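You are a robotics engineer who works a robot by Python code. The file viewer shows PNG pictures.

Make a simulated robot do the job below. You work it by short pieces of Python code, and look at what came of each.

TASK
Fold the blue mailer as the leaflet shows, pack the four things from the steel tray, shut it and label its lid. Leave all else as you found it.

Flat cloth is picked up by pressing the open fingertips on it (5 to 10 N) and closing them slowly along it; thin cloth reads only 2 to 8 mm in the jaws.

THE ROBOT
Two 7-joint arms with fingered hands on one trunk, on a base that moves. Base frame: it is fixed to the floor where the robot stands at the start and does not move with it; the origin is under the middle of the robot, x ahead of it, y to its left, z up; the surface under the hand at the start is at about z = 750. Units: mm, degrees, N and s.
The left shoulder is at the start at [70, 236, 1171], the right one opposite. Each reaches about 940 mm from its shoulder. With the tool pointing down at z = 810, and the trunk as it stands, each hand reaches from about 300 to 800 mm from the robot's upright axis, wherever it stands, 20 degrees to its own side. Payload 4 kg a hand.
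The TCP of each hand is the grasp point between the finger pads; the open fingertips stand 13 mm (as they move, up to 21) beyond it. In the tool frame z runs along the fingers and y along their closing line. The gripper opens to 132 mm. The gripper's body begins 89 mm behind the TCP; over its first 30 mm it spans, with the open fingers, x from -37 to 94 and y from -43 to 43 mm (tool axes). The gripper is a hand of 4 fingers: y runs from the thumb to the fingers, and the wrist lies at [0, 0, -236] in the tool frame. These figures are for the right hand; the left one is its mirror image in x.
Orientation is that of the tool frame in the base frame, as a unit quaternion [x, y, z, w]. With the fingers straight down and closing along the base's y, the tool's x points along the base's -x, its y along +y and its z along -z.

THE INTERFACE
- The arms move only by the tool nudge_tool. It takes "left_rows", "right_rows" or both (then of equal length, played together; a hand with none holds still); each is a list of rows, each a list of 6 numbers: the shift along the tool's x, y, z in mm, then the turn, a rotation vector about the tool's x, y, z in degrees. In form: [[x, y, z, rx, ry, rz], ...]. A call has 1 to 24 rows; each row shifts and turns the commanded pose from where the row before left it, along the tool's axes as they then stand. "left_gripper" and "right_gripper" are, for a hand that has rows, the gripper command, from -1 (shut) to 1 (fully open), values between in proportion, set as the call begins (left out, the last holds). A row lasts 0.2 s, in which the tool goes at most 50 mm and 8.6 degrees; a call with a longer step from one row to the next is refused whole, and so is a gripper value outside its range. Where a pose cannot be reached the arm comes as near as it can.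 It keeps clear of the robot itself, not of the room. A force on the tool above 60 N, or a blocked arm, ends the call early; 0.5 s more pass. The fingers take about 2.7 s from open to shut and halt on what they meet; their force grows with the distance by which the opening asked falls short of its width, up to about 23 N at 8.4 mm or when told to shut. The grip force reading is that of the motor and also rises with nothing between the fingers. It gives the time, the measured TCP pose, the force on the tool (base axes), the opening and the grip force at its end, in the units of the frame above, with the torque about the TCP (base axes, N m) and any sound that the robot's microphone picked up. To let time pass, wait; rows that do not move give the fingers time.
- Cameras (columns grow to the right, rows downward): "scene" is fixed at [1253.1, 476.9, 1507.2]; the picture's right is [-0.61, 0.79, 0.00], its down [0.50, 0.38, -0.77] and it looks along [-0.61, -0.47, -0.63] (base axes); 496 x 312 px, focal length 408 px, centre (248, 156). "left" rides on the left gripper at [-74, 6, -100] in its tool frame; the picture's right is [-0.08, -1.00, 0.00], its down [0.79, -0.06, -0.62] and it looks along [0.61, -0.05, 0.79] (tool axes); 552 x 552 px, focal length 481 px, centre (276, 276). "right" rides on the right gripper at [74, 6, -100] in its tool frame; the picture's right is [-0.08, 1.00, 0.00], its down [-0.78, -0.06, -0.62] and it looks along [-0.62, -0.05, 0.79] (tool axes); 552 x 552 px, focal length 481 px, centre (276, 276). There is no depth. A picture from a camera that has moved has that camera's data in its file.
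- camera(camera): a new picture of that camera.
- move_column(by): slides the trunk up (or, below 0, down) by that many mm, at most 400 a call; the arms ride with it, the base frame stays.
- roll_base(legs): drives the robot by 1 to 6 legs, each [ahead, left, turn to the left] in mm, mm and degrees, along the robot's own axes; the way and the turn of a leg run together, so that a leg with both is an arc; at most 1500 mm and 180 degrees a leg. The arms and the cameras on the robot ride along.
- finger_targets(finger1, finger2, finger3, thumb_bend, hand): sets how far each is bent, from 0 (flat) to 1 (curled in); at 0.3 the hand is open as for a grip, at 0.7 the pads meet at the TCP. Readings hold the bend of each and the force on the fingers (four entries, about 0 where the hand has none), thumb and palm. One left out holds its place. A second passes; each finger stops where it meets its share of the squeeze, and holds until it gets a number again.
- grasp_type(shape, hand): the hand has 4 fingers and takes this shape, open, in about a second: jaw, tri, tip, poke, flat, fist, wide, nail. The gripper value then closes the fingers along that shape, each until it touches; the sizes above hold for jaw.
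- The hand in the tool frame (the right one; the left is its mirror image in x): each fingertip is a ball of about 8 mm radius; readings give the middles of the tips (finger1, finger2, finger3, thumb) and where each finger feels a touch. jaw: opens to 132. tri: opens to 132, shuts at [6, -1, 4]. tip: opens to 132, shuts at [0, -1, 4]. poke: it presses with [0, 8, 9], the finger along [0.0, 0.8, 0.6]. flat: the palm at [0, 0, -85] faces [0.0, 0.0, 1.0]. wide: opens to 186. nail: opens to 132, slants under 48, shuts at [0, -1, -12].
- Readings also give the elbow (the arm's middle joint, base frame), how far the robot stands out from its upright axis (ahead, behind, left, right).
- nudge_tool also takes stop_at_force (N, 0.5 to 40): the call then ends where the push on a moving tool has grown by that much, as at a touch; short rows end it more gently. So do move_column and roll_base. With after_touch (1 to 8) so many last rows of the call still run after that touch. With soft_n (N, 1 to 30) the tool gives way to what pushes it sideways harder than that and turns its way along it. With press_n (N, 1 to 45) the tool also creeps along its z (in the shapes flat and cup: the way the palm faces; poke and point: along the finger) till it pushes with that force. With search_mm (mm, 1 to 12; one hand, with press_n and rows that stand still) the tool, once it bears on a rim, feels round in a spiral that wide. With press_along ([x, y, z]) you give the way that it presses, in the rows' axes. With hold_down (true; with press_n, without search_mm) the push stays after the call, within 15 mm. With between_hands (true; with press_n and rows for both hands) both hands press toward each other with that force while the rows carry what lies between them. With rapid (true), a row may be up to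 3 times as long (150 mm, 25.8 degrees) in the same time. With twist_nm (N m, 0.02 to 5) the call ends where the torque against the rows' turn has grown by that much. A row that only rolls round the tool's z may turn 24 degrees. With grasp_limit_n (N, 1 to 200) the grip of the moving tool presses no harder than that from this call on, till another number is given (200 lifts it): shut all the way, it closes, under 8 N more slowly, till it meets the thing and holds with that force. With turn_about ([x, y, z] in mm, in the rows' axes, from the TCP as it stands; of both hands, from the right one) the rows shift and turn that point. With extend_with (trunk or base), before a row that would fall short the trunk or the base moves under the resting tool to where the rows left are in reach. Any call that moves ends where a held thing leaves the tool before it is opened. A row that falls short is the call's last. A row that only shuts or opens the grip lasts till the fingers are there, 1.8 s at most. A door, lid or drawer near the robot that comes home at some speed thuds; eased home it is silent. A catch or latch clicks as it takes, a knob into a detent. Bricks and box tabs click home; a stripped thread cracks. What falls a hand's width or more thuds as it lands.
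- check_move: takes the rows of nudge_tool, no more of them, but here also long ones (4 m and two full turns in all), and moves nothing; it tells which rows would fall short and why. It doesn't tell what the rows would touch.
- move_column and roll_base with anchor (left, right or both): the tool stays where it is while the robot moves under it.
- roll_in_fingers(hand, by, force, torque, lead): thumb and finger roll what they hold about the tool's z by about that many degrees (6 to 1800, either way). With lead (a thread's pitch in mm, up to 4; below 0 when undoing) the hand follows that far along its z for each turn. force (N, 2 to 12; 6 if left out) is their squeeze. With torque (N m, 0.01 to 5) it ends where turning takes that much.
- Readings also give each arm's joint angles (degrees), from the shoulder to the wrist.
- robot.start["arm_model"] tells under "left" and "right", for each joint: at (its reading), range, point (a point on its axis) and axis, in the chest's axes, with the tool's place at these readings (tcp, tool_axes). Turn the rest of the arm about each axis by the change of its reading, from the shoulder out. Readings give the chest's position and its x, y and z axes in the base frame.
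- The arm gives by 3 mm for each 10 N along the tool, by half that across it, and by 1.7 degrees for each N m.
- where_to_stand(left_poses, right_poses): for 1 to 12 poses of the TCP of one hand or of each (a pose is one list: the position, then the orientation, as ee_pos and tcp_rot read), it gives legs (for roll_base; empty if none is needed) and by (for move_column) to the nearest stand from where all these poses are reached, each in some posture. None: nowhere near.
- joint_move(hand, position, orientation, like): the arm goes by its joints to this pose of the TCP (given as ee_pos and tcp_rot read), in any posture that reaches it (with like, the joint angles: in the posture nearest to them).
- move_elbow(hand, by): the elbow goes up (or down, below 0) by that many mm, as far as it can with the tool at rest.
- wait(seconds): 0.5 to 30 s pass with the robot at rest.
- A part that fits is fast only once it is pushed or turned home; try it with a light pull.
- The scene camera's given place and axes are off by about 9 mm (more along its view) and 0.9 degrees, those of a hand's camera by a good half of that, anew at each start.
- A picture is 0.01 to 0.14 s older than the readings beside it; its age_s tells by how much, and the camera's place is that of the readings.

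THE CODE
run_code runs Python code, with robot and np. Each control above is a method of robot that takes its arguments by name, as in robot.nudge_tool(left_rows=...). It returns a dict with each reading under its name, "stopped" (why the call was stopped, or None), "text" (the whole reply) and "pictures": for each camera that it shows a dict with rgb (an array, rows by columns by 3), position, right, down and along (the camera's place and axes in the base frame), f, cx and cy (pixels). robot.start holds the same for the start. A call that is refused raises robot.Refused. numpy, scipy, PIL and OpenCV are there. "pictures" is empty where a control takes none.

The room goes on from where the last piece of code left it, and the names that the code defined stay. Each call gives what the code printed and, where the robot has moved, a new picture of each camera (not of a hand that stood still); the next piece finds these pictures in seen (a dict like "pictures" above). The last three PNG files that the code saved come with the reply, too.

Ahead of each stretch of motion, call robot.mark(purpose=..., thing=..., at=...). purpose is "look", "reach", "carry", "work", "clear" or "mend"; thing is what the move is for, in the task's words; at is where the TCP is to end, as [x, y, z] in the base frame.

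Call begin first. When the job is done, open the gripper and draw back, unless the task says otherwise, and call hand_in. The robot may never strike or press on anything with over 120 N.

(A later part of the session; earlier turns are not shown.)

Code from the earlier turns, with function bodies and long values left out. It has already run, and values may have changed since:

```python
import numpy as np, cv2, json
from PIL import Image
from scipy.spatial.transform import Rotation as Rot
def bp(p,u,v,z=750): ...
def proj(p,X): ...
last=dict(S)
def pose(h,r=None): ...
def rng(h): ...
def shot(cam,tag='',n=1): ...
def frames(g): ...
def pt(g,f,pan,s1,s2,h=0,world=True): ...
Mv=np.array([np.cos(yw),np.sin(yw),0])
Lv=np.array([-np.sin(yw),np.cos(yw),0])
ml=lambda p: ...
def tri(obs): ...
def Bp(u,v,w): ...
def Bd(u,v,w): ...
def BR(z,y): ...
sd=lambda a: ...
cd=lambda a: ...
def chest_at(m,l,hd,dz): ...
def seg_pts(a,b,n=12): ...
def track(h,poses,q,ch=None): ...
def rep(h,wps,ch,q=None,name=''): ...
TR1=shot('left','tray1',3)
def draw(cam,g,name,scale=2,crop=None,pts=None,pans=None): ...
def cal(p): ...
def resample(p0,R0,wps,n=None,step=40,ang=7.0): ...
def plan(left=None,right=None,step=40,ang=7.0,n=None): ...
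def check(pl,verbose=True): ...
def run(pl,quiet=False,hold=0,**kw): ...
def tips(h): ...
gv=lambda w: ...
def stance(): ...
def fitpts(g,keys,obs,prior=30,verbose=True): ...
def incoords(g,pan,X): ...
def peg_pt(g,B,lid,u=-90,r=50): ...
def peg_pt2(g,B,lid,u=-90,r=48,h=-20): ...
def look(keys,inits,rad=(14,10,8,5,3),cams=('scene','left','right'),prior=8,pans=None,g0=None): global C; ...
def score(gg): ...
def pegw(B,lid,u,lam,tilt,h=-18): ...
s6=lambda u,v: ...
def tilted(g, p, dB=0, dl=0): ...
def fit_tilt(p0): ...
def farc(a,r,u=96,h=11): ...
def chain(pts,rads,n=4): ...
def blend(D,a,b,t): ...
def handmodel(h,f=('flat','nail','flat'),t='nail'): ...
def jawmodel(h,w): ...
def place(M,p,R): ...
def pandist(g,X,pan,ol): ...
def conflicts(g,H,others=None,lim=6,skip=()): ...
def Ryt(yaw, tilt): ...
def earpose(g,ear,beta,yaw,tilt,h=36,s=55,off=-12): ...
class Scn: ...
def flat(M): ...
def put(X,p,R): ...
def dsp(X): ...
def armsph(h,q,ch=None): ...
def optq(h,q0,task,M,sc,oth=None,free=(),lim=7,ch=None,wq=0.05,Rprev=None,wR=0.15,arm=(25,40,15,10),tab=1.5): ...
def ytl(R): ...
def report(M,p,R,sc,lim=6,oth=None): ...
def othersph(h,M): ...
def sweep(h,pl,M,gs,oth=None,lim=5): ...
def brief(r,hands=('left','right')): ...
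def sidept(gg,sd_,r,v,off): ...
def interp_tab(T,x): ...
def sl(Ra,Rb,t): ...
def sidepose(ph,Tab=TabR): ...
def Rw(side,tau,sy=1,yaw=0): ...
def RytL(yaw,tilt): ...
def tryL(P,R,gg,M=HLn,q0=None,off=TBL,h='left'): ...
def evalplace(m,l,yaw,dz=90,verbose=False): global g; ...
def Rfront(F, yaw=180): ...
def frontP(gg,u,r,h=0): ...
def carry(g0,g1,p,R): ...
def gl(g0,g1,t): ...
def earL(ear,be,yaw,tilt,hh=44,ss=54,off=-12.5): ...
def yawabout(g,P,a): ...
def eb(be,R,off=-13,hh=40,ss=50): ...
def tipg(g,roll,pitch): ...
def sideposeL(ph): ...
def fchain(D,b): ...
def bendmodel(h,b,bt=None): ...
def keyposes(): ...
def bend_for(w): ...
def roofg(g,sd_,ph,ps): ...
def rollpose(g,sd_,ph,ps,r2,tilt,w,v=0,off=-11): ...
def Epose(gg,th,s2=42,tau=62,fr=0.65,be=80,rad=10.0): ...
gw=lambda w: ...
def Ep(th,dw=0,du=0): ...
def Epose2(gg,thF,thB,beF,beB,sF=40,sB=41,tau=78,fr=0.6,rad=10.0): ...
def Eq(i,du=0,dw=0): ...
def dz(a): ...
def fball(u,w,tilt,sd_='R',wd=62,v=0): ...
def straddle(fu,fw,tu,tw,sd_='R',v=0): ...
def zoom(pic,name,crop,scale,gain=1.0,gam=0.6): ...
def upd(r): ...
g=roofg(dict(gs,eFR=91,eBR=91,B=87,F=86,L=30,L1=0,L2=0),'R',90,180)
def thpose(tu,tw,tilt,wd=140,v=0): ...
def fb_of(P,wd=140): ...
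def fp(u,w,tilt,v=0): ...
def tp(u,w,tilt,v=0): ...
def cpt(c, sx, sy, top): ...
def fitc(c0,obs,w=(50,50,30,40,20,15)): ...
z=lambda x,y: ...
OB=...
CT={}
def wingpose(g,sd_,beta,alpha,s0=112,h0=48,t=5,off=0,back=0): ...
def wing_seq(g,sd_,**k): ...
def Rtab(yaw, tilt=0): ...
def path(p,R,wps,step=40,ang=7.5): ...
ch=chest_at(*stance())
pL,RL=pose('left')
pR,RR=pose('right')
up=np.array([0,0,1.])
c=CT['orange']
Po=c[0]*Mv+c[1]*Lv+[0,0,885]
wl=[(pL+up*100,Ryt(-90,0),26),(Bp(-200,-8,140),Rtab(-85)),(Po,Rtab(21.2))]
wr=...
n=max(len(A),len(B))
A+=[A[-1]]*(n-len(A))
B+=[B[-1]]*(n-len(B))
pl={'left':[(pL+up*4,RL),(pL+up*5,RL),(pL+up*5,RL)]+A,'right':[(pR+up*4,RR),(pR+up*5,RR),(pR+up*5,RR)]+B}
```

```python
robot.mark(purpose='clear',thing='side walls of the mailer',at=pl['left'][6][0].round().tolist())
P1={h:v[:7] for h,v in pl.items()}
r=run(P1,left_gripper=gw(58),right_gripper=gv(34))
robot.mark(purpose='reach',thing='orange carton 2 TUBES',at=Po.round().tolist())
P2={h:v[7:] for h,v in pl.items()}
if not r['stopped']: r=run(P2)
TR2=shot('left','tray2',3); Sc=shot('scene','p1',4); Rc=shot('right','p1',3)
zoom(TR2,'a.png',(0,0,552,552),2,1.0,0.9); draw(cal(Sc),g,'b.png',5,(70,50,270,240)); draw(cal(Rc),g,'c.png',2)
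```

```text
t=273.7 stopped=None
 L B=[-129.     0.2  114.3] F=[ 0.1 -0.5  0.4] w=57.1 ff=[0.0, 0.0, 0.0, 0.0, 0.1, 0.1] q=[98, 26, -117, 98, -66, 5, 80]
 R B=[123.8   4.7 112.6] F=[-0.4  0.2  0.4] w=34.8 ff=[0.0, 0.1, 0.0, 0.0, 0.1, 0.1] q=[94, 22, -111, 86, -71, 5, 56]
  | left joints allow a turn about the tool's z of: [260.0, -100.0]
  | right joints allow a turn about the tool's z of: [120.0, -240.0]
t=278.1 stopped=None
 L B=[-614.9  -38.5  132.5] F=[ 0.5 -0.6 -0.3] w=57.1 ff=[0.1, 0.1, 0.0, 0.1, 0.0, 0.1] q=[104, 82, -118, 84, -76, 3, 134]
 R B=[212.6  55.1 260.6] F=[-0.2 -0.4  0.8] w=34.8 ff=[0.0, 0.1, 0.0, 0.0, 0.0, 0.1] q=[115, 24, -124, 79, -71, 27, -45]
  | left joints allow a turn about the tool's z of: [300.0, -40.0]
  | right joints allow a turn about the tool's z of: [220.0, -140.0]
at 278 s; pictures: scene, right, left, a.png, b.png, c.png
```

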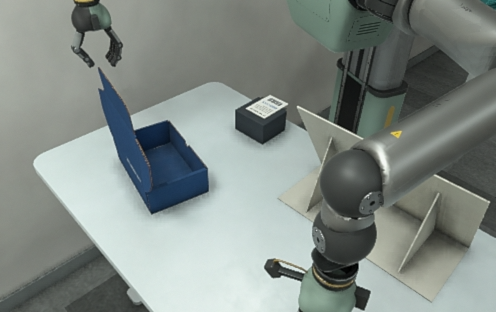

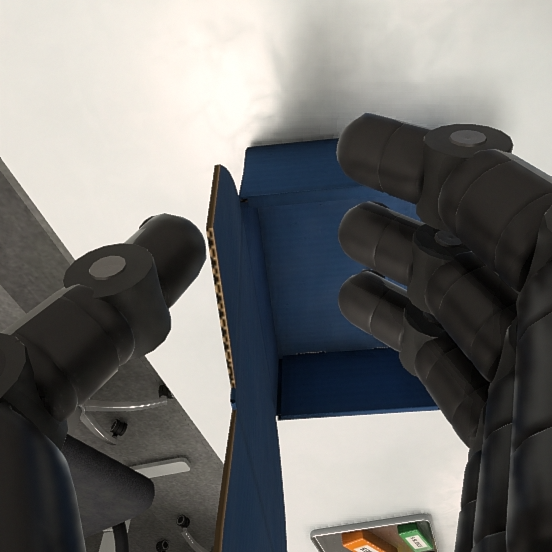

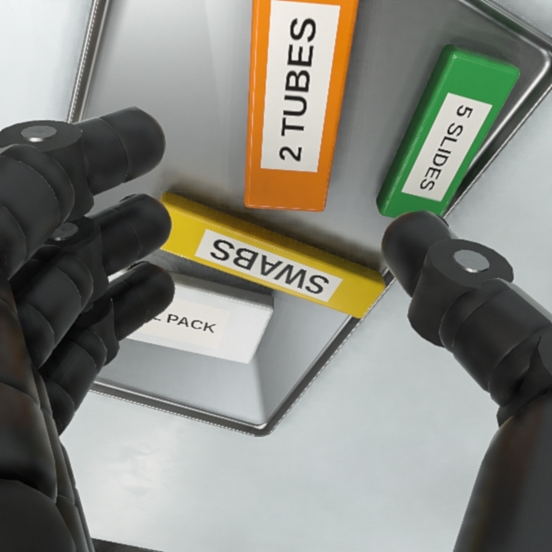

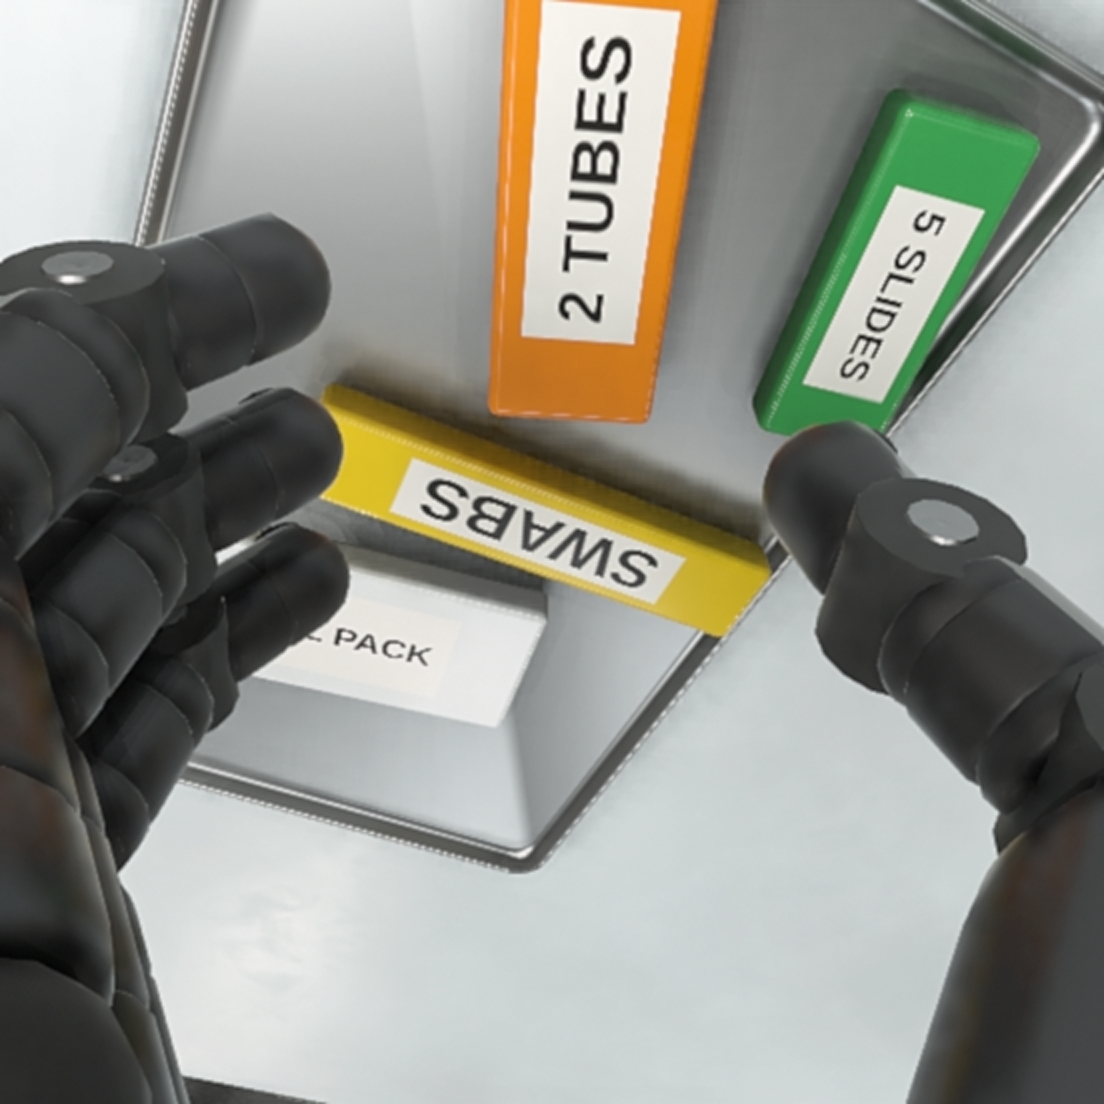

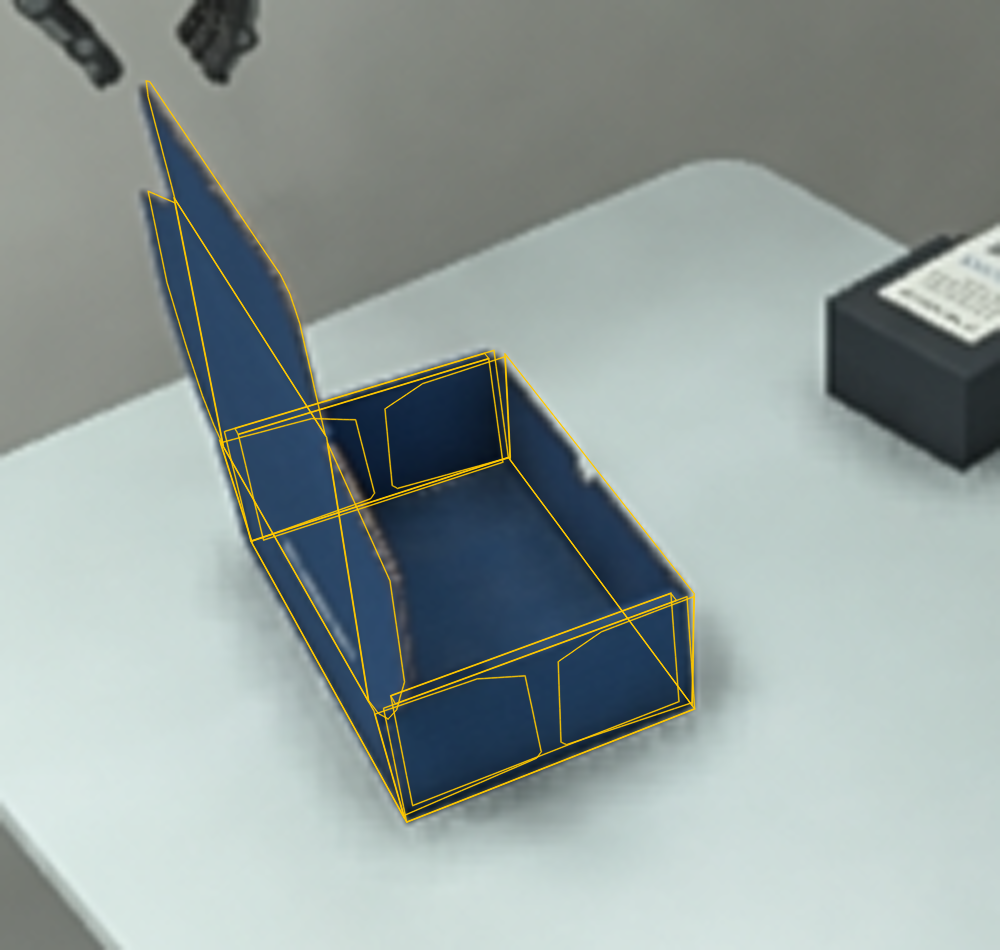

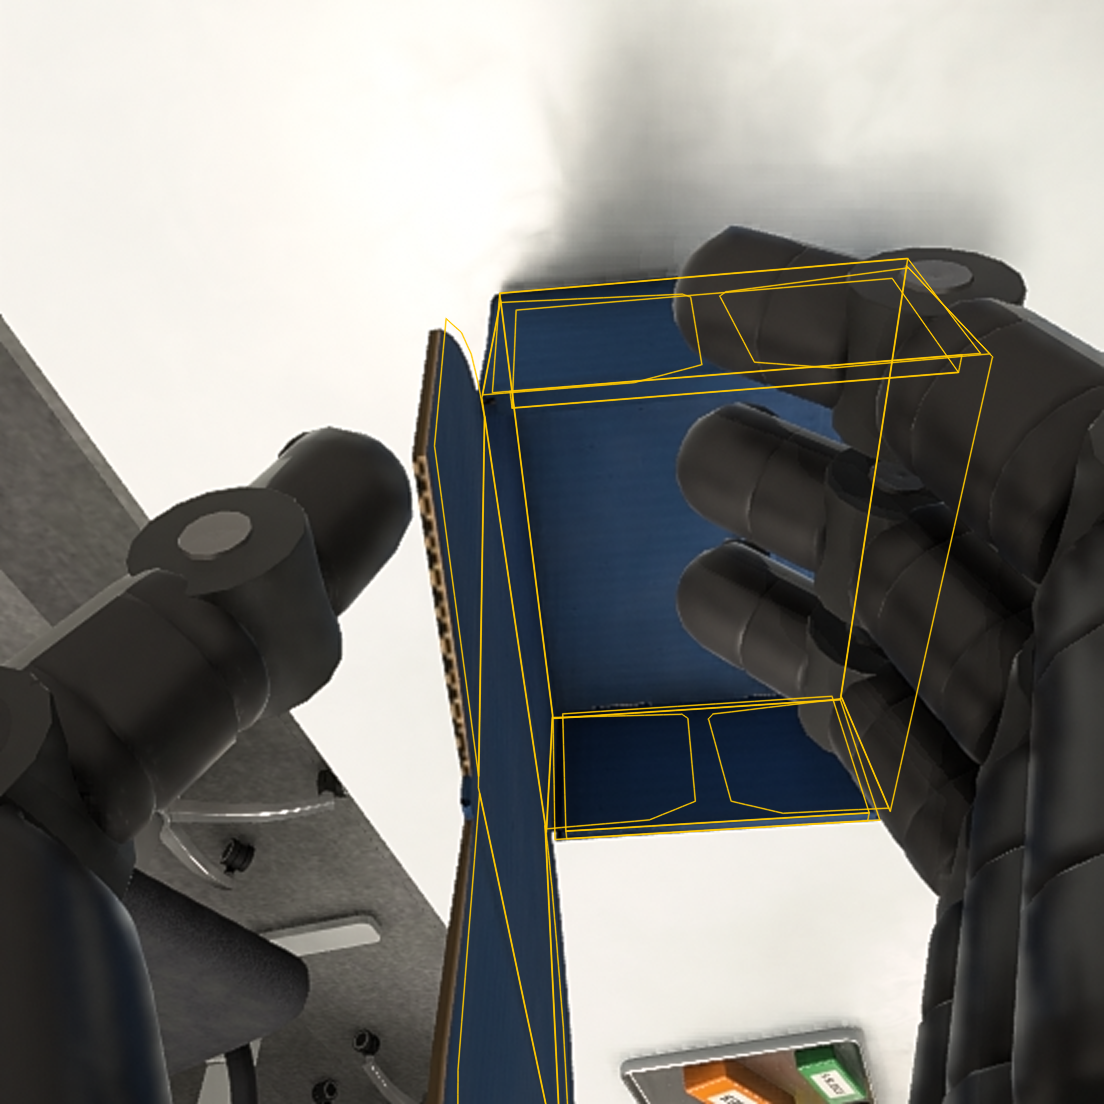

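```python
c1=cal(TR1); c2=cal(TR2); h2=lambda x,y:(x/2,y/2)
for k,prs in {'orange':[((720,403),(521,337)),((735,495),(635,344)),((983,378),(681,12)),((965,290),(543,0))],
 'green':[((733,665),(803,383)),((917,635),(897,185)),((913,720),(985,210)),((730,760),(882,402))],
 'yellow':[((590,383),(412,459)),((532,385),(390,512)),((470,685),(656,603)),((535,685),(686,556))],
 'white':[((443,598),(545,615)),((287,622),(500,726))]}.items():
    X=[tri([(c1,*z(*a)),(c2,*h2(*b))]) for a,b in prs]
    print(k,[ml(x[0]).round(1).tolist() for x in X],[x[1][1] for x in X], 'mean',np.mean([ml(x[0]) for x in X],0).round(1))
OB2={'orange':[((1,-1,1),(489,414)),((1,1,1),(651,423))],
'green':[((-1,-1,1),(907,107)),((-1,1,1),(1042,138)),((1,-1,1),(766,433)),((-1,-1,0),(892,87)),((1,-1,0),(751,405))],
'yellow':[((-1,-1,1),(771,580)),((-1,1,1),(722,638)),((-1,-1,0),(766,548)),((1,-1,0),(329,384))],
'white':[((-1,-1,1),(546,615)),((-1,1,1),(500,727)),((-1,-1,0),(548,580))]}
for k in OB:
    print(k,end=' '); CT[k]=fitc(CT[k],OB[k]+[(c2,a,h2(*b)) for a,b in OB2[k]])
zoom(TR2,'a.png',(360,0,552,260),4,1.0,0.9); zoom(TR2,'b.png',(140,170,420,400),4,1.0,1.2)
```

```text
orange [[836.0, 557.2, 780.5], [811.1, 547.3, 780.0], [837.7, 481.7, 782.3], [861.7, 491.6, 781.5]] [[0.0, 1.9], [-0.0, 1.7], [-0.2, -1.2], [-0.1, -0.3]] mean [836.6 519.5 781. ]
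green [[767.6, 539.9, 776.4], [776.3, 491.2, 773.8], [755.1, 487.4, 773.9], [744.3, 537.3, 772.8]] [[-0.1, 1.8], [-0.0, 0.7], [-0.1, 1.6], [-0.3, 2.5]] mean [760.8 513.9 774.2]
yellow [[846.2, 604.3, 774.9], [845.7, 622.2, 776.4], [762.3, 622.4, 773.4], [763.1, 603.0, 772.1]] [[-0.3, 2.5], [-0.5, 2.7], [-0.8, 3.6], [-0.4, 2.5]] mean [804.3 613.  774.2]
white [[788.5, 644.0, 768.5], [780.9, 696.0, 769.9]] [[-0.5, 1.9], [-1.0, 2.7]] mean [784.7 670.  769.2]
white [848.1 679.4   8.8 129.   54.8  16.4] sd [0.8 1.4 0.6 1.9 1.6 1.2] rms 1.35
yellow [803.7 616.3   1.9 138.5  27.6  17.1] sd [0.6 0.9 0.5 1.3 1.3 1.6] rms 1.16
orange [837.8 519.4 112.5 113.8  39.9  26.9] sd [0.6 1.2 0.8 1.4 1.  1.8] rms 1.4
green [759.7 514.8 102.3  83.3  29.9  19.2] sd [0.6 0.6 0.6 1.1 1.2 1.3] rms 1.53
at 278 s; pictures: a.png, b.png
```

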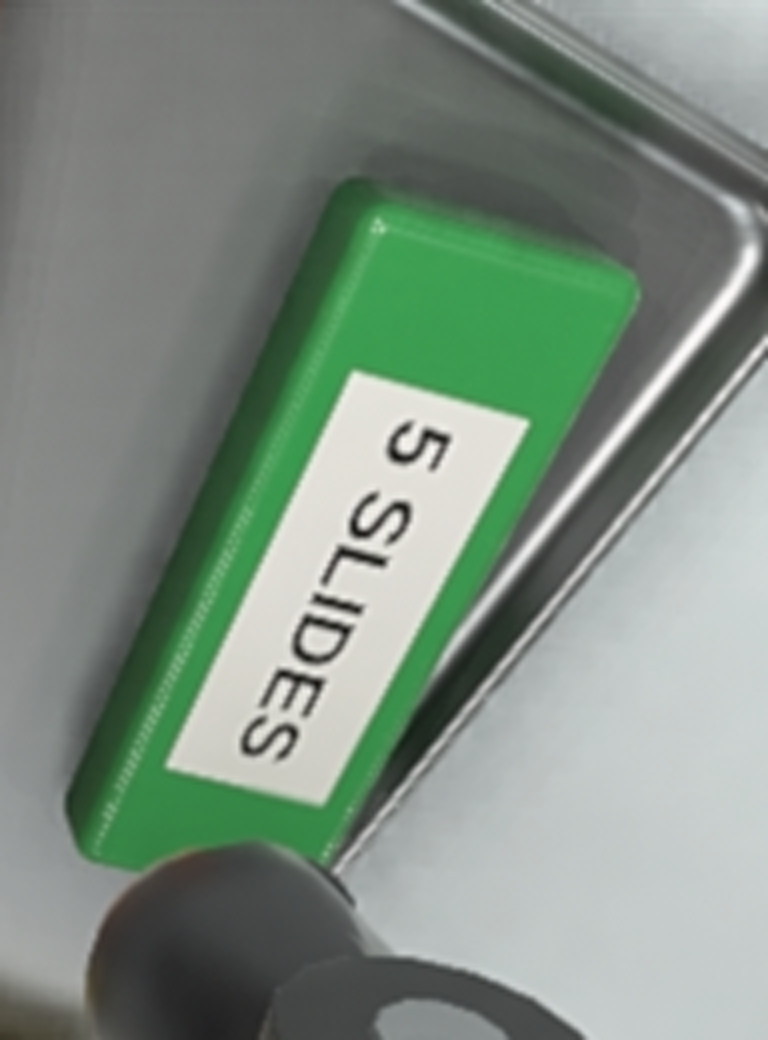

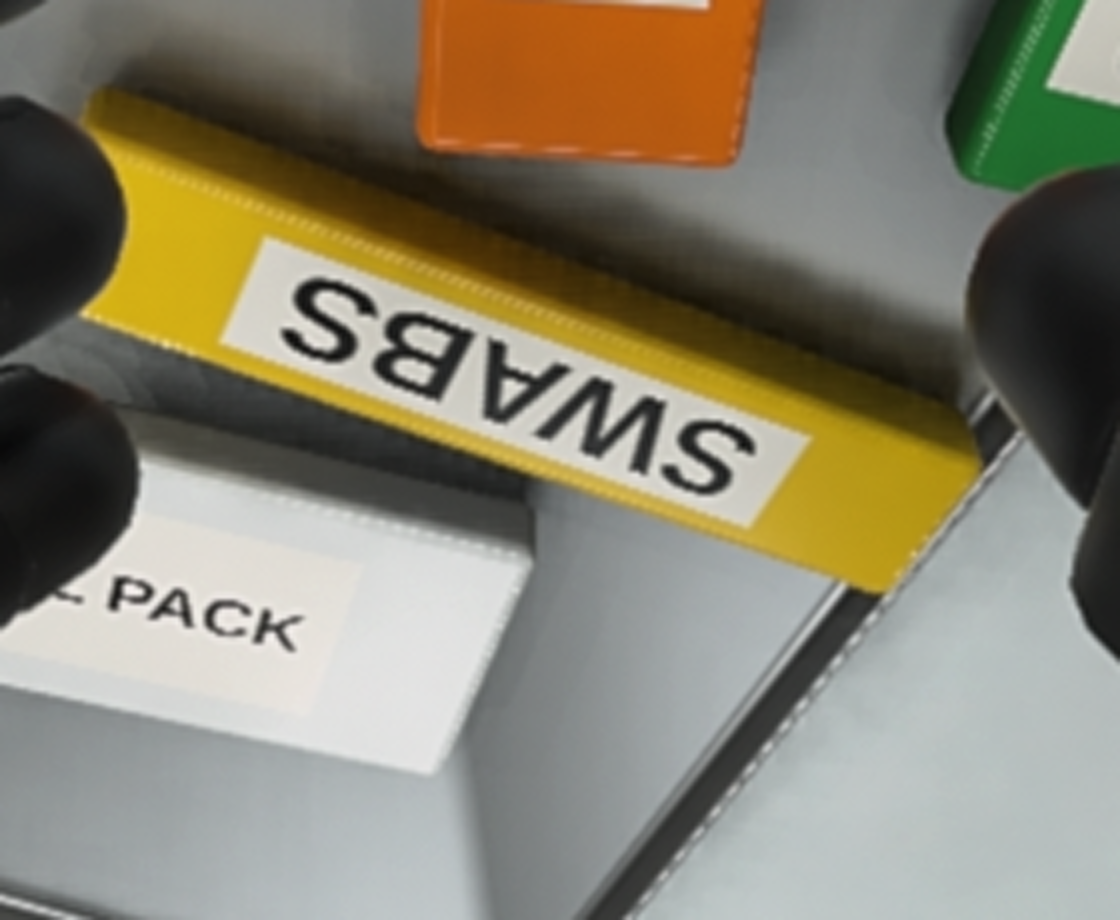

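```python
def Tp(m,l,z_): return m*Mv+l*Lv+np.array([0,0,z_])
Pg=Tp(837,520,771); Rg=Rtab(22.3)
pl=plan(left=[(Pg+up*30,Rg,28),(Pg,Rg,10)])
robot.mark(purpose='reach',thing='orange carton 2 TUBES',at=Pg.round().tolist())
r=run(pl); print([ml(t).round(1).tolist() for t in tips('left')])
if not r['stopped'] and np.linalg.norm(r['left_contact_force'])<4:
    r=upd(robot.nudge_tool(left_rows=[[0.]*6],left_gripper=-1,grasp_limit_n=14)); brief(r,['left']); print([ml(t).round(1).tolist() for t in tips('left')])
G1=shot('left','g_orange',2)
def drawc(cam,cs,name,scale=2):
    im=cv2.resize(np.ascontiguousarray(cam['rgb']),None,fx=scale,fy=scale,interpolation=cv2.INTER_CUBIC)
    for c in cs:
        for top in(0,1):
            X=np.array([cpt(c,a,b,top) for a,b in((1,1),(1,-1),(-1,-1),(-1,1),(1,1))]); X=np.vstack([seg_pts(X[i],X[i+1],10) for i in range(4)])
            ok=(X-cam['position'])@cam['along']>15; uv=proj(cam,X)*scale
            for i in range(len(X)-1):
                if ok[i] and ok[i+1]: cv2.line(im,tuple(uv[i].astype(int).tolist()),tuple(uv[i+1].astype(int).tolist()),(255,0,255) if top else (0,200,255),1,cv2.LINE_AA)
    Image.fromarray(im).save(name)
drawc(cal(G1),CT.values(),'a.png')
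```

```text
t=279.7 stopped=None
 L B=[-603.4  -41.7   20.1] F=[ 0.1  0.7 -0.3] w=57.1 ff=[0.1, 0.0, 0.0, 0.0, 0.0, 0.1] q=[87, 76, -121, 80, -56, 5, 138]
  | left joints allow a turn about the tool's z of: [310.0, -30.0]
[[879.4, 512.1, 766.8], [871.5, 533.0, 767.0], [863.1, 553.7, 766.6], [801.9, 504.3, 767.4]]
t=281.3 stopped=None
 L B=[-603.3  -42.    20.4] F=[ 0.1 -0.4  0.2] w=38.2 ff=[3.9, 4.1, 4.0, 0.0, 12.0, 0.1] q=[87, 76, -121, 80, -56, 5, 138]
  | left_mean force: [-0.03, 0.23, 0.12]
  | right_mean force: [0.23, -0.24, 0.09]
  | left joints allow a turn about the tool's z of: [310.0, -30.0]
[[869.7, 507.4, 767.1], [861.7, 529.6, 767.4], [852.3, 550.3, 767.9], [811.1, 508.8, 769.5]]
at 281 s; pictures: scene, left, a.png
```

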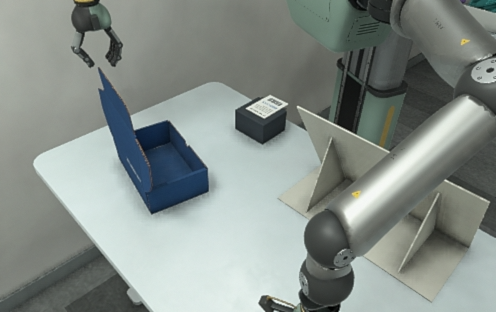

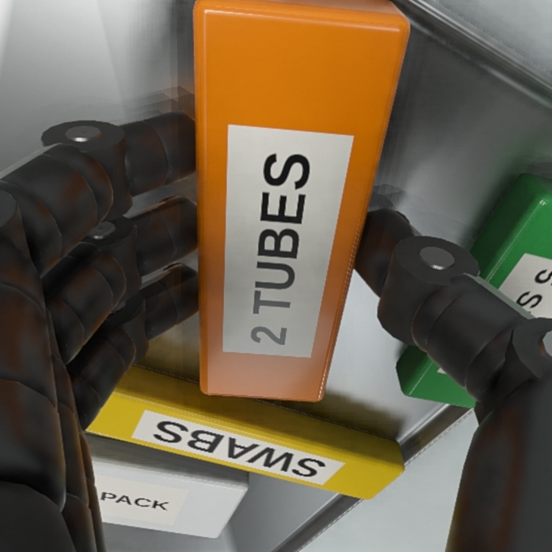

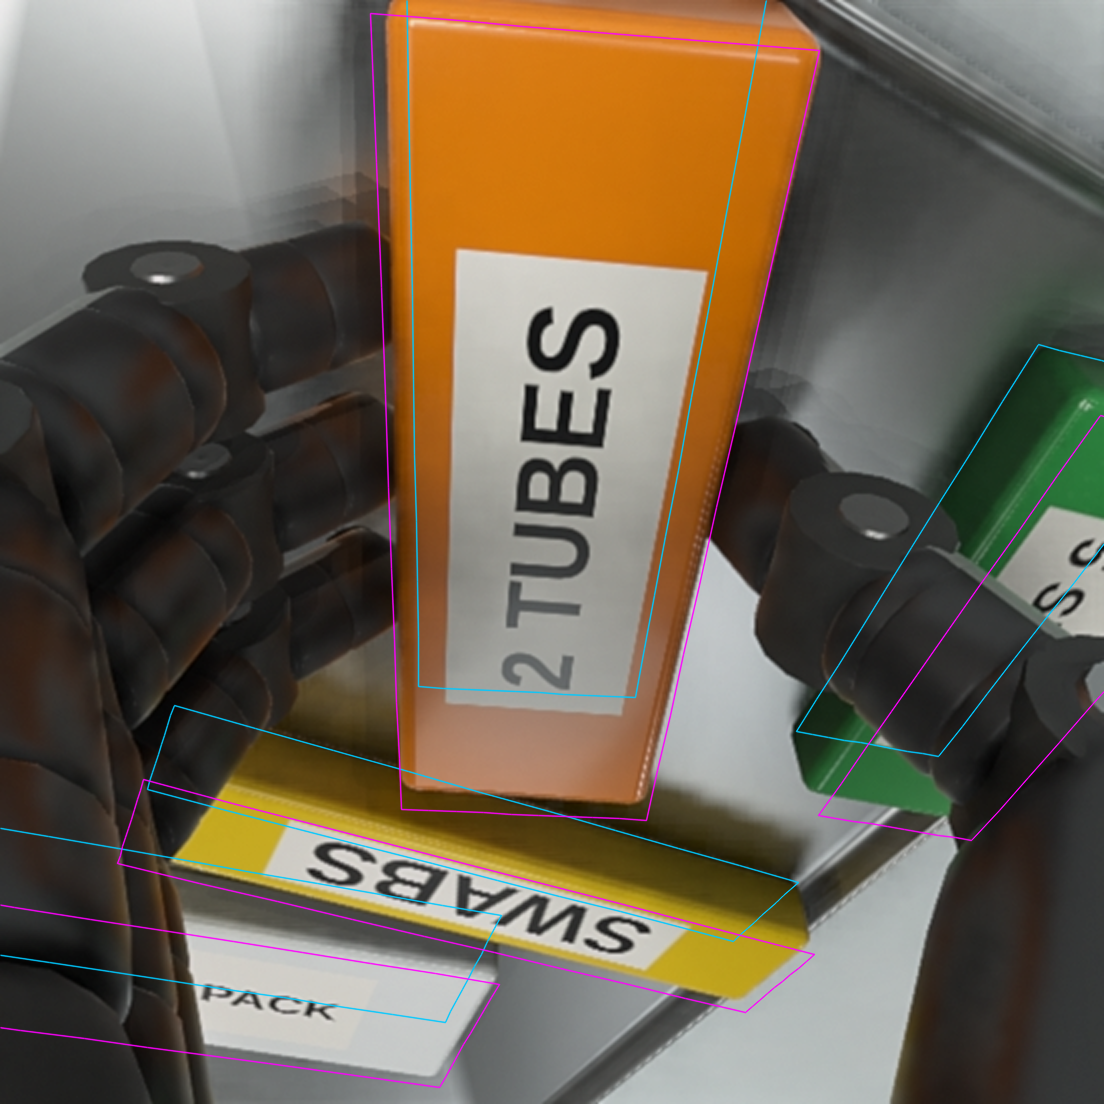

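```python
s5=lambda x,y:(70+x/5,50+y/5)
obs=[(cal(Sc),'L','b',0,s5(407,822)),(cal(Sc),'L','-b',0,s5(695,707)),(cal(Sc),'L','-b','Hs',s5(692,594)),(cal(Sc),'R','b',0,s5(246,540)),(cal(Sc),'R','-b','Hs',s5(500,350)),
 (cal(Rc),'R','b',0,h2(497,297)),(cal(Rc),'R','b','Hs',h2(483,396)),(cal(Rc),'L','b','Hs',h2(556,838)),(cal(Rc),'wR','w1','Lw',h2(435,331)),(cal(Rc),'wR','w2','Lw',h2(421,456)),(cal(Rc),'lid','al','Ll',h2(468,790))]
g.update(F=88,B=88)
g=fitpts(g,['x','y','yaw','lid','wR'],obs)
c3=cal(G1)
OB3={'green':[((1,-1,1),(812,792)),((1,-1,0),(792,735)),((-1,-1,1),(1082,400)),((-1,-1,0),(1035,345))],'yellow':[((-1,-1,1),(810,942)),((-1,1,1),(741,1001)),((-1,-1,0),(800,888)),((1,1,1),(168,860))],'white':[((-1,-1,1),(497,975)),((-1,1,1),(434,1078))]}
for k in OB3:
    print(k,end=' '); CT[k]=fitc(CT[k],[(c2,a,h2(*b)) for a,b in OB2[k]]+[(c3,a,h2(*b)) for a,b in OB3[k]],w=(10,10,3,2,2,10))
print([ml(bp(c2,*h2(*uv),zz)).round() for uv,zz in [((525,873),765),((1104,95),765),((530,852),753),((1095,118),753)]])
def itemmodel(L,W,H,drop,dx=0):
    return np.array([[x+dx,y,zz,3.] for x in np.linspace(-L/2+3,L/2-3,7) for y in(-W/2+3,W/2-3) for zz in(drop-3,drop-H+3)])
p,R=pose('left'); Rb_=Ryt(-90,0)
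wp=[(p+up*25,R,14),(p+up*85+Bd(25,0,0),R,30),(Bp(-430,-35,138),sl(R,Rb_,0.35)),(Bp(-190,-18,138),Rb_),(Bp(10,-8,132),Rb_),(Bp(55,0,120),Rb_,30),(Bp(65,2,95),Rb_,25),(Bp(65,2,30),Rb_,22)]
pl=plan(left=wp,step=42,ang=7.8); check(pl)
Mo=dict(bendmodel('left',bend_for(38)),item=itemmodel(115,40,25,19))
sweep('left',pl,Mo,g,othersph('right',jawmodel('right',34)),8)
print(min((np.linalg.norm(armsph('left',q)[:,None,:3]-othersph('right',jawmodel('right',34))[None,:,:3],axis=2)-armsph('left',q)[:,None,3]-othersph('right',jawmodel('right',34))[None,:,3]).min() for q in track('left',pl['left'],np.array(last['left_joint angles']))[0]))
```

```text
{'x': (719.7, 0.8), 'y': (-195.8, 0.7), 'yaw': (-21.6, 0.3), 'lid': (3.4, 0.5), 'wR': (-0.4, 1.0)} rms 0.77
green [757.9 515.  102.5  84.   33.   14.5] sd [0.4 0.2 0.3 0.4 0.6 0.6] rms 1.46
yellow [799.3 617.2   1.3 132.3  28.2  13.4] sd [1.  0.9 0.6 2.  0.7 0.5] rms 3.07
white [848.7 679.    7.9 129.   55.1  14.3] sd [1.2 1.5 0.9 2.  1.1 0.7] rms 0.85
[array([735., 774., 765.]), array([744., 457., 765.]), array([732., 776., 753.]), array([736., 462., 753.])]
n 31 | every row is in reach
   left err 0.0 q [  87.  -11. -123.   58.  -60.   14.   82.] clear wall/stand/disp/table [373. 146. 197.  82.]
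   29 [65.  2. 51.] {'f1/R1': 5, 'f1/R2': 4, 'f2/R1': 5, 'f2/R2': 4, 'f3/R1': 5, 'f3/R2': 4}
   30 [65.  2. 30.] {'f1/R': 8, 'f1/R1': 1, 'f1/R2': -1, 'f1/eFR': 5, 'f2/R': 8, 'f2/R1': 1, 'f2/R2': -1, 'f2/eBR': 7, 'f3/R': 8, 'f3/R1': 1, 'f3/R2': -1, 'f3/eBR': 4}
64.75803867822604
at 281 s; pictures: scene
```

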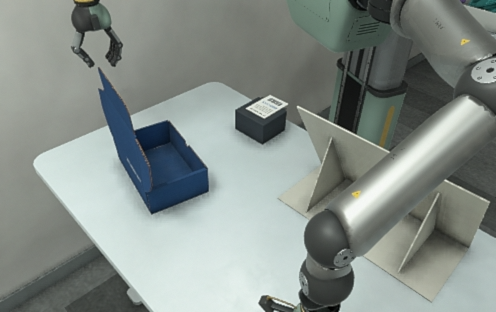

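```python
Rb_=Ryt(-90,0)
wp=[(p+up*25,R,14),(p+up*85+Bd(25,0,0),R,30),(Bp(-430,-35,138),sl(R,Rb_,0.35)),(Bp(-190,-18,138),Rb_),(Bp(-10,-8,132),Rb_),(Bp(35,0,120),Rb_,30),(Bp(45,2,95),Rb_,25),(Bp(45,2,28),Rb_,22)]
pl=plan(left=wp,step=42,ang=7.8); sweep('left',pl,Mo,g,None,8)
robot.mark(purpose='carry',thing='orange carton 2 TUBES',at=Bp(45,2,20).round().tolist())
r=run(pl)
if not r['stopped']:
    r=run(plan(left=[(Bp(45,2,14),Rb_)],step=3),stop_at_force=3)
Lc=shot('left','pl1',2); draw(cal(Lc),g,'a.png',2)
```

```text
t=288.8 stopped=None
 L B=[46.1  0.5 26.8] F=[-0.7 -0.4 -1.1] w=38.4 ff=[3.8, 5.0, 4.9, 0.1, 13.7, 0.0] q=[85, -5, -119, 64, -62, 7, 80]
  | left joints allow a turn about the tool's z of: [270.0, -110.0]
t=290.5 stopped=stopped in row 5 (left hand): the force on the tool changed by as much as was asked; the commanded pose now lies on the row's line, as far along as the tool got
 L B=[44.1  2.7 18.4] F=[ 1.3  0.1 -0.1] w=38.8 ff=[4.3, 5.0, 5.0, 0.1, 14.2, 0.0] q=[85, -5, -119, 63, -62, 7, 80]
  | left joints allow a turn about the tool's z of: [270.0, -110.0]
  | stopped in row 5 (left hand): the force on the tool changed by as much as was asked; the commanded pose now lies on the row's line, as far along as the tool got
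at 290 s; pictures: scene, left, a.png
```

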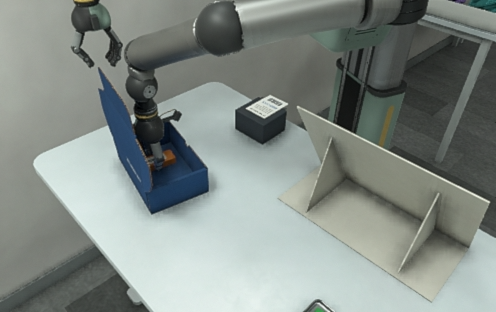

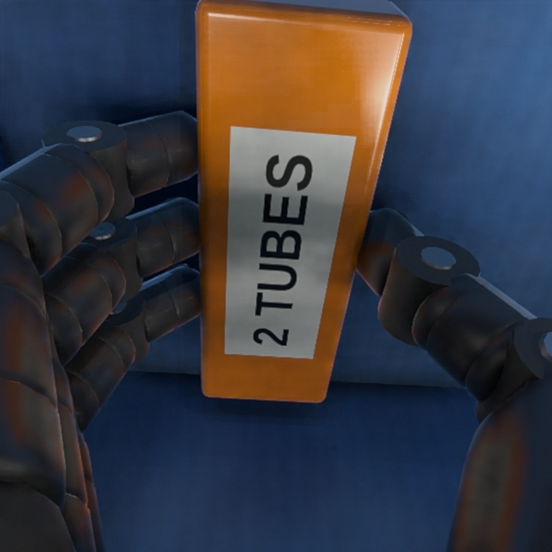

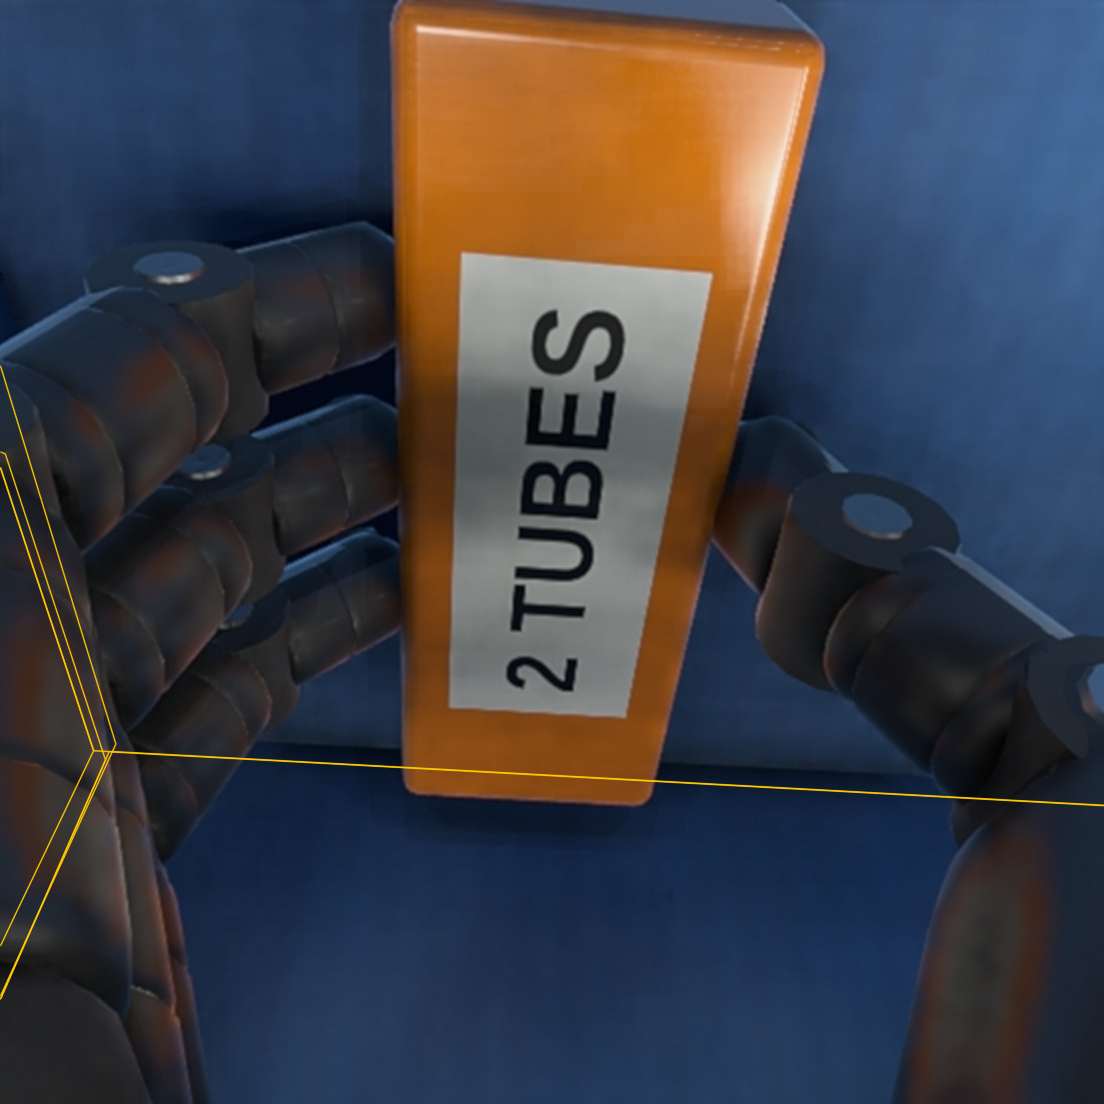

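```python
p,R=pose('left'); Ry_=Rtab(-88.7); Py=Tp(774,617,850)
A=[(p,R),(p+up*1,R)]+path(p+up,R,[(p+up*20,R,12),(p+up*75,R,30),(Bp(10,-8,112),R,35),(Bp(-190,-18,118),R),(Tp(775,560,868),Ry_),(Py,Ry_,30)],44,7.8)
pl={'left':A}; check(pl); sweep('left',pl,bendmodel('left',bend_for(48)),g,None,6)
robot.mark(purpose='clear',thing='orange carton 2 TUBES',at=(p+up*75).round().tolist())
r=run({'left':A[:6]},left_gripper=gw(48))
robot.mark(purpose='reach',thing='yellow carton SWABS',at=Py.round().tolist())
if not r['stopped']: r=run({'left':A[6:]})
TR3=shot('left','tray3',3); drawc(cal(TR3),[CT[k] for k in('white','yellow','green')],'a.png')
```

```text
n 24 | every row is in reach
   left err 0.0 q [  99.   95. -117.   85.  -73.    1.   11.] clear wall/stand/disp/table [393. 124. 200.  70.]
   0 [44.  3. 18.] {'f1/base': 5, 'f2/base': 5, 'f3/base': 5, 'th/base': 5}
   1 [44.  3. 19.] {'f1/base': 6, 'f2/base': 6, 'f3/base': 6, 'th/base': 6}
t=293.1 stopped=None
 L B=[ 29.6  -4.  102.3] F=[-0.1  0.4  0.4] w=47.5 ff=[0.0, 0.1, 0.1, 0.0, 0.0, 0.0] q=[93, 1, -112, 76, -69, 7, 84]
  | left joints allow a turn about the tool's z of: [280.0, -90.0]
t=297.3 stopped=None
 L B=[-686.1 -113.9   95.8] F=[-0.5  0.4  0.4] w=47.5 ff=[0.0, 0.0, 0.0, 0.0, 0.1, 0.1] q=[102, 95, -119, 84, -72, 0, 11]
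  | left joints allow a turn about the tool's z of: [180.0, -160.0]
at 297 s; pictures: scene, left, a.png
```

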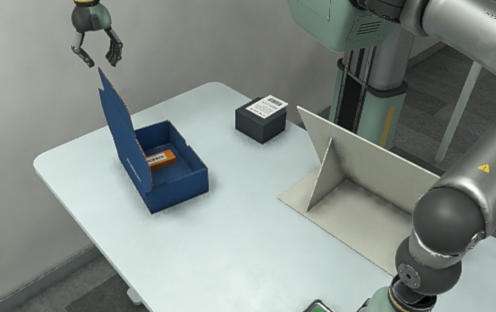

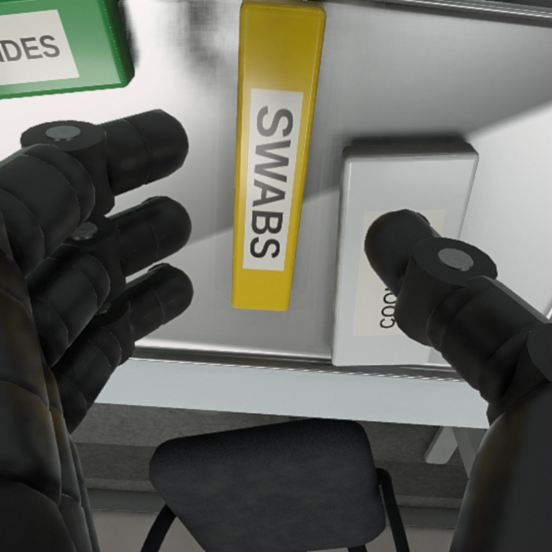

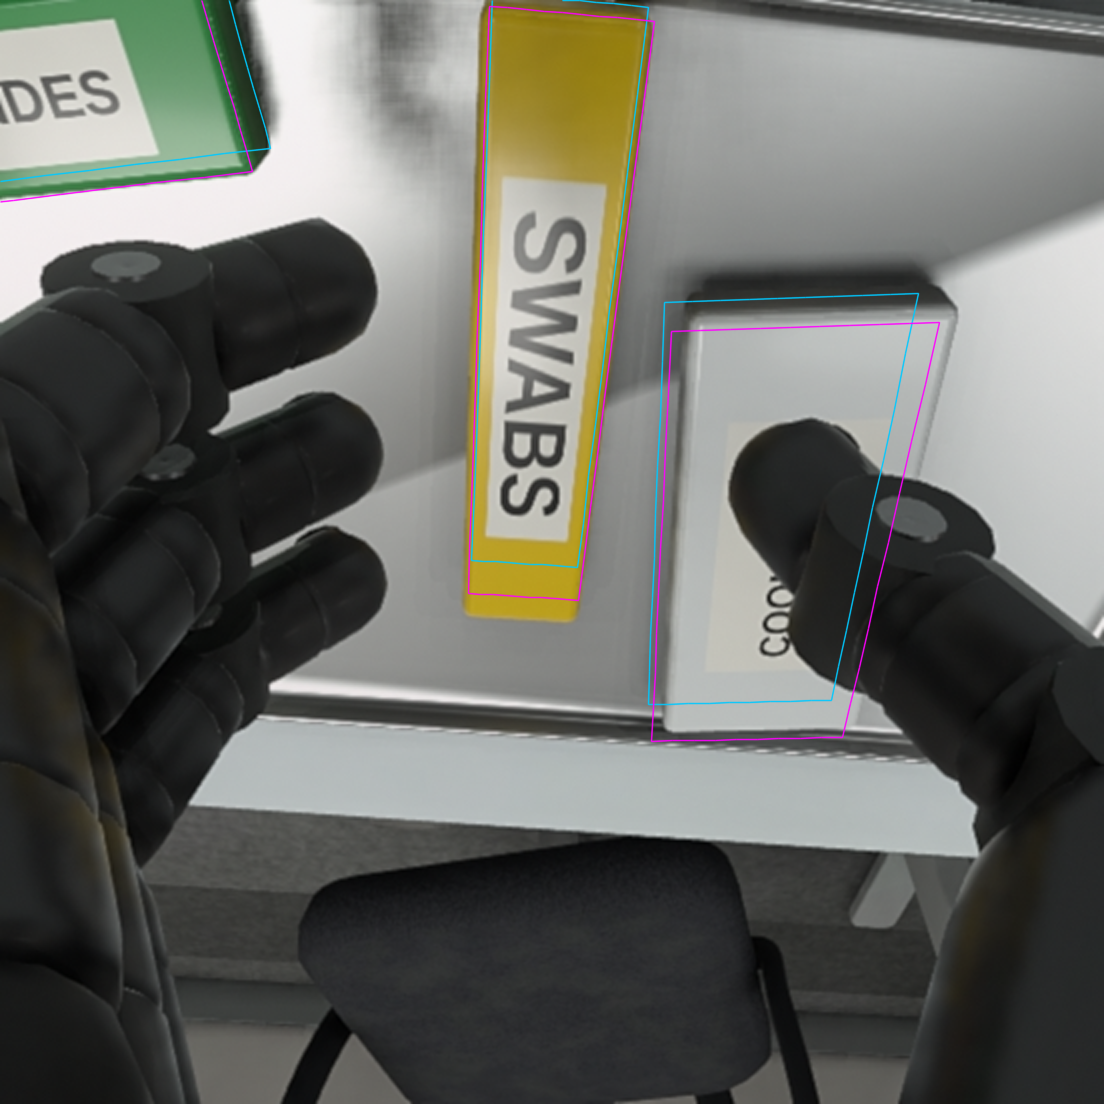

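```python
c4=cal(TR3)
OB4={'yellow':[((-1,-1,1),(483,5)),((-1,1,1),(653,18)),((1,1,1),(577,623)),((1,-1,1),(463,616))],'white':[((-1,-1,1),(688,316)),((-1,1,1),(959,308)),((1,-1,1),(663,733)),((-1,-1,0),(690,292)),((-1,1,0),(932,287))],'green':[((1,-1,1),(252,173)),((1,-1,0),(271,148))]}
OB3['yellow']=OB3['yellow'][:3]; OB2['yellow']=OB2['yellow'][:3]
for k in OB4:
    print(k,end=' '); CT[k]=fitc(CT[k],[(c2,a,h2(*b)) for a,b in OB2[k]]+[(c3,a,h2(*b)) for a,b in OB3[k]]+[(c4,a,h2(*b)) for a,b in OB4[k]]*2,w=(10,10,3,5,2,10))
print([ml(cpt(CT['white'],*k)).round() for k in((-1,-1,1),(-1,1,1))],[ml(cpt(CT['yellow'],*k)).round() for k in((-1,1,1),(1,1,1))])
print([ml(bp(c4,*h2(*uv),zz)).round() for uv,zz in [((1100,52),753),((700,12),753),((1100,25),765),((500,700),753),((500,728),765)]])
```

```text
yellow [803.1 616.8   1.4 140.3  29.   13.5] sd [0.3 0.2 0.2 0.5 0.3 0.3] rms 0.95
white [847.1 682.4   7.6 130.3  54.9  11.8] sd [0.4 0.4 0.2 0.7 0.6 0.4] rms 1.67
green [757.9 515.  102.5  84.   33.1  14.8] sd [0.3 0.1 0.3 0.3 0.5 0.4] rms 1.28
[array([786., 647., 764.]), array([779., 701., 764.])] [array([733., 630., 765.]), array([873., 633., 765.])]
[array([731., 714., 753.]), array([733., 639., 753.]), array([726., 706., 765.]), array([918., 616., 753.]), array([917., 616., 765.])]
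at 297 s; pictures: none, as the robot has not moved
```

```python
Ry_=Rtab(-88.6); Pg=Tp(772,616.2,773)
r=run(plan(left=[(Pg+up*20,Ry_,28),(Pg,Ry_,10)]))
r=run(plan(left=[(Pg-up*11,Ry_)],step=2),stop_at_force=2); print([ml(t).round(1).tolist() for t in tips('left')])
```

```text
t=299.3 stopped=None
 L B=[-684.1 -121.8   20.7] F=[-0.1 -0.   0.3] w=47.5 ff=[0.0, 0.1, 0.1, 0.0, 0.1, 0.1] q=[92, 89, -127, 81, -55, 5, 15]
  | left joints allow a turn about the tool's z of: [180.0, -150.0]
t=300.6 stopped=stopped in row 4 (left hand): the force on the tool changed by as much as was asked; the commanded pose now lies on the row's line, as far along as the tool got
 L B=[-683.7 -119.3   17. ] F=[-0.5 -0.2  1.2] w=48.0 ff=[0.2, 0.0, 0.0, 0.0, 0.9, 0.0] q=[91, 88, -128, 80, -54, 6, 16]
  | left joints allow a turn about the tool's z of: [180.0, -150.0]
  | stopped in row 4 (left hand): the force on the tool changed by as much as was asked; the commanded pose now lies on the row's line, as far along as the tool got
[[749.9, 583.1, 763.8], [772.8, 584.2, 763.7], [795.5, 585.0, 763.7], [771.6, 648.0, 765.1]]
at 301 s; pictures: scene, left
```

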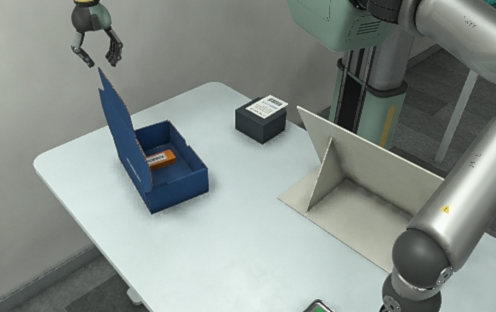

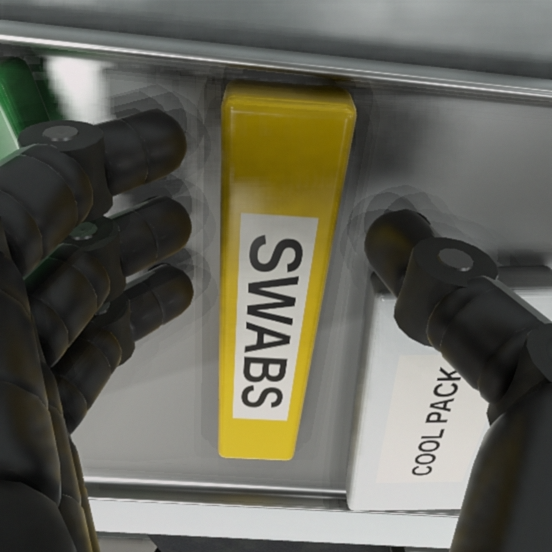

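```python
r=upd(robot.nudge_tool(left_rows=[[0.]*6],left_gripper=-1,grasp_limit_n=14)); brief(r,['left']); print([ml(t).round(1).tolist() for t in tips('left')])
G2=shot('left','g_yellow',2); drawc(cal(G2),[CT[k] for k in('white','yellow','green')],'a.png')
```

```text
t=301.4 stopped=None
 L B=[-684.1 -120.    16.4] F=[-0.8  0.2  1.5] w=37.8 ff=[0.0, 0.0, 0.0, 0.0, 2.0, 0.0] q=[91, 89, -128, 80, -54, 6, 15]
  | left_mean force: [-0.27, 0.39, 1.55]
  | right_mean force: [-0.24, -0.2, 0.04]
  | left joints allow a turn about the tool's z of: [180.0, -150.0]
[[748.9, 588.6, 763.6], [771.7, 590.4, 762.7], [794.0, 589.8, 762.9], [770.8, 644.2, 764.7]]
at 302 s; pictures: scene, left, a.png
```

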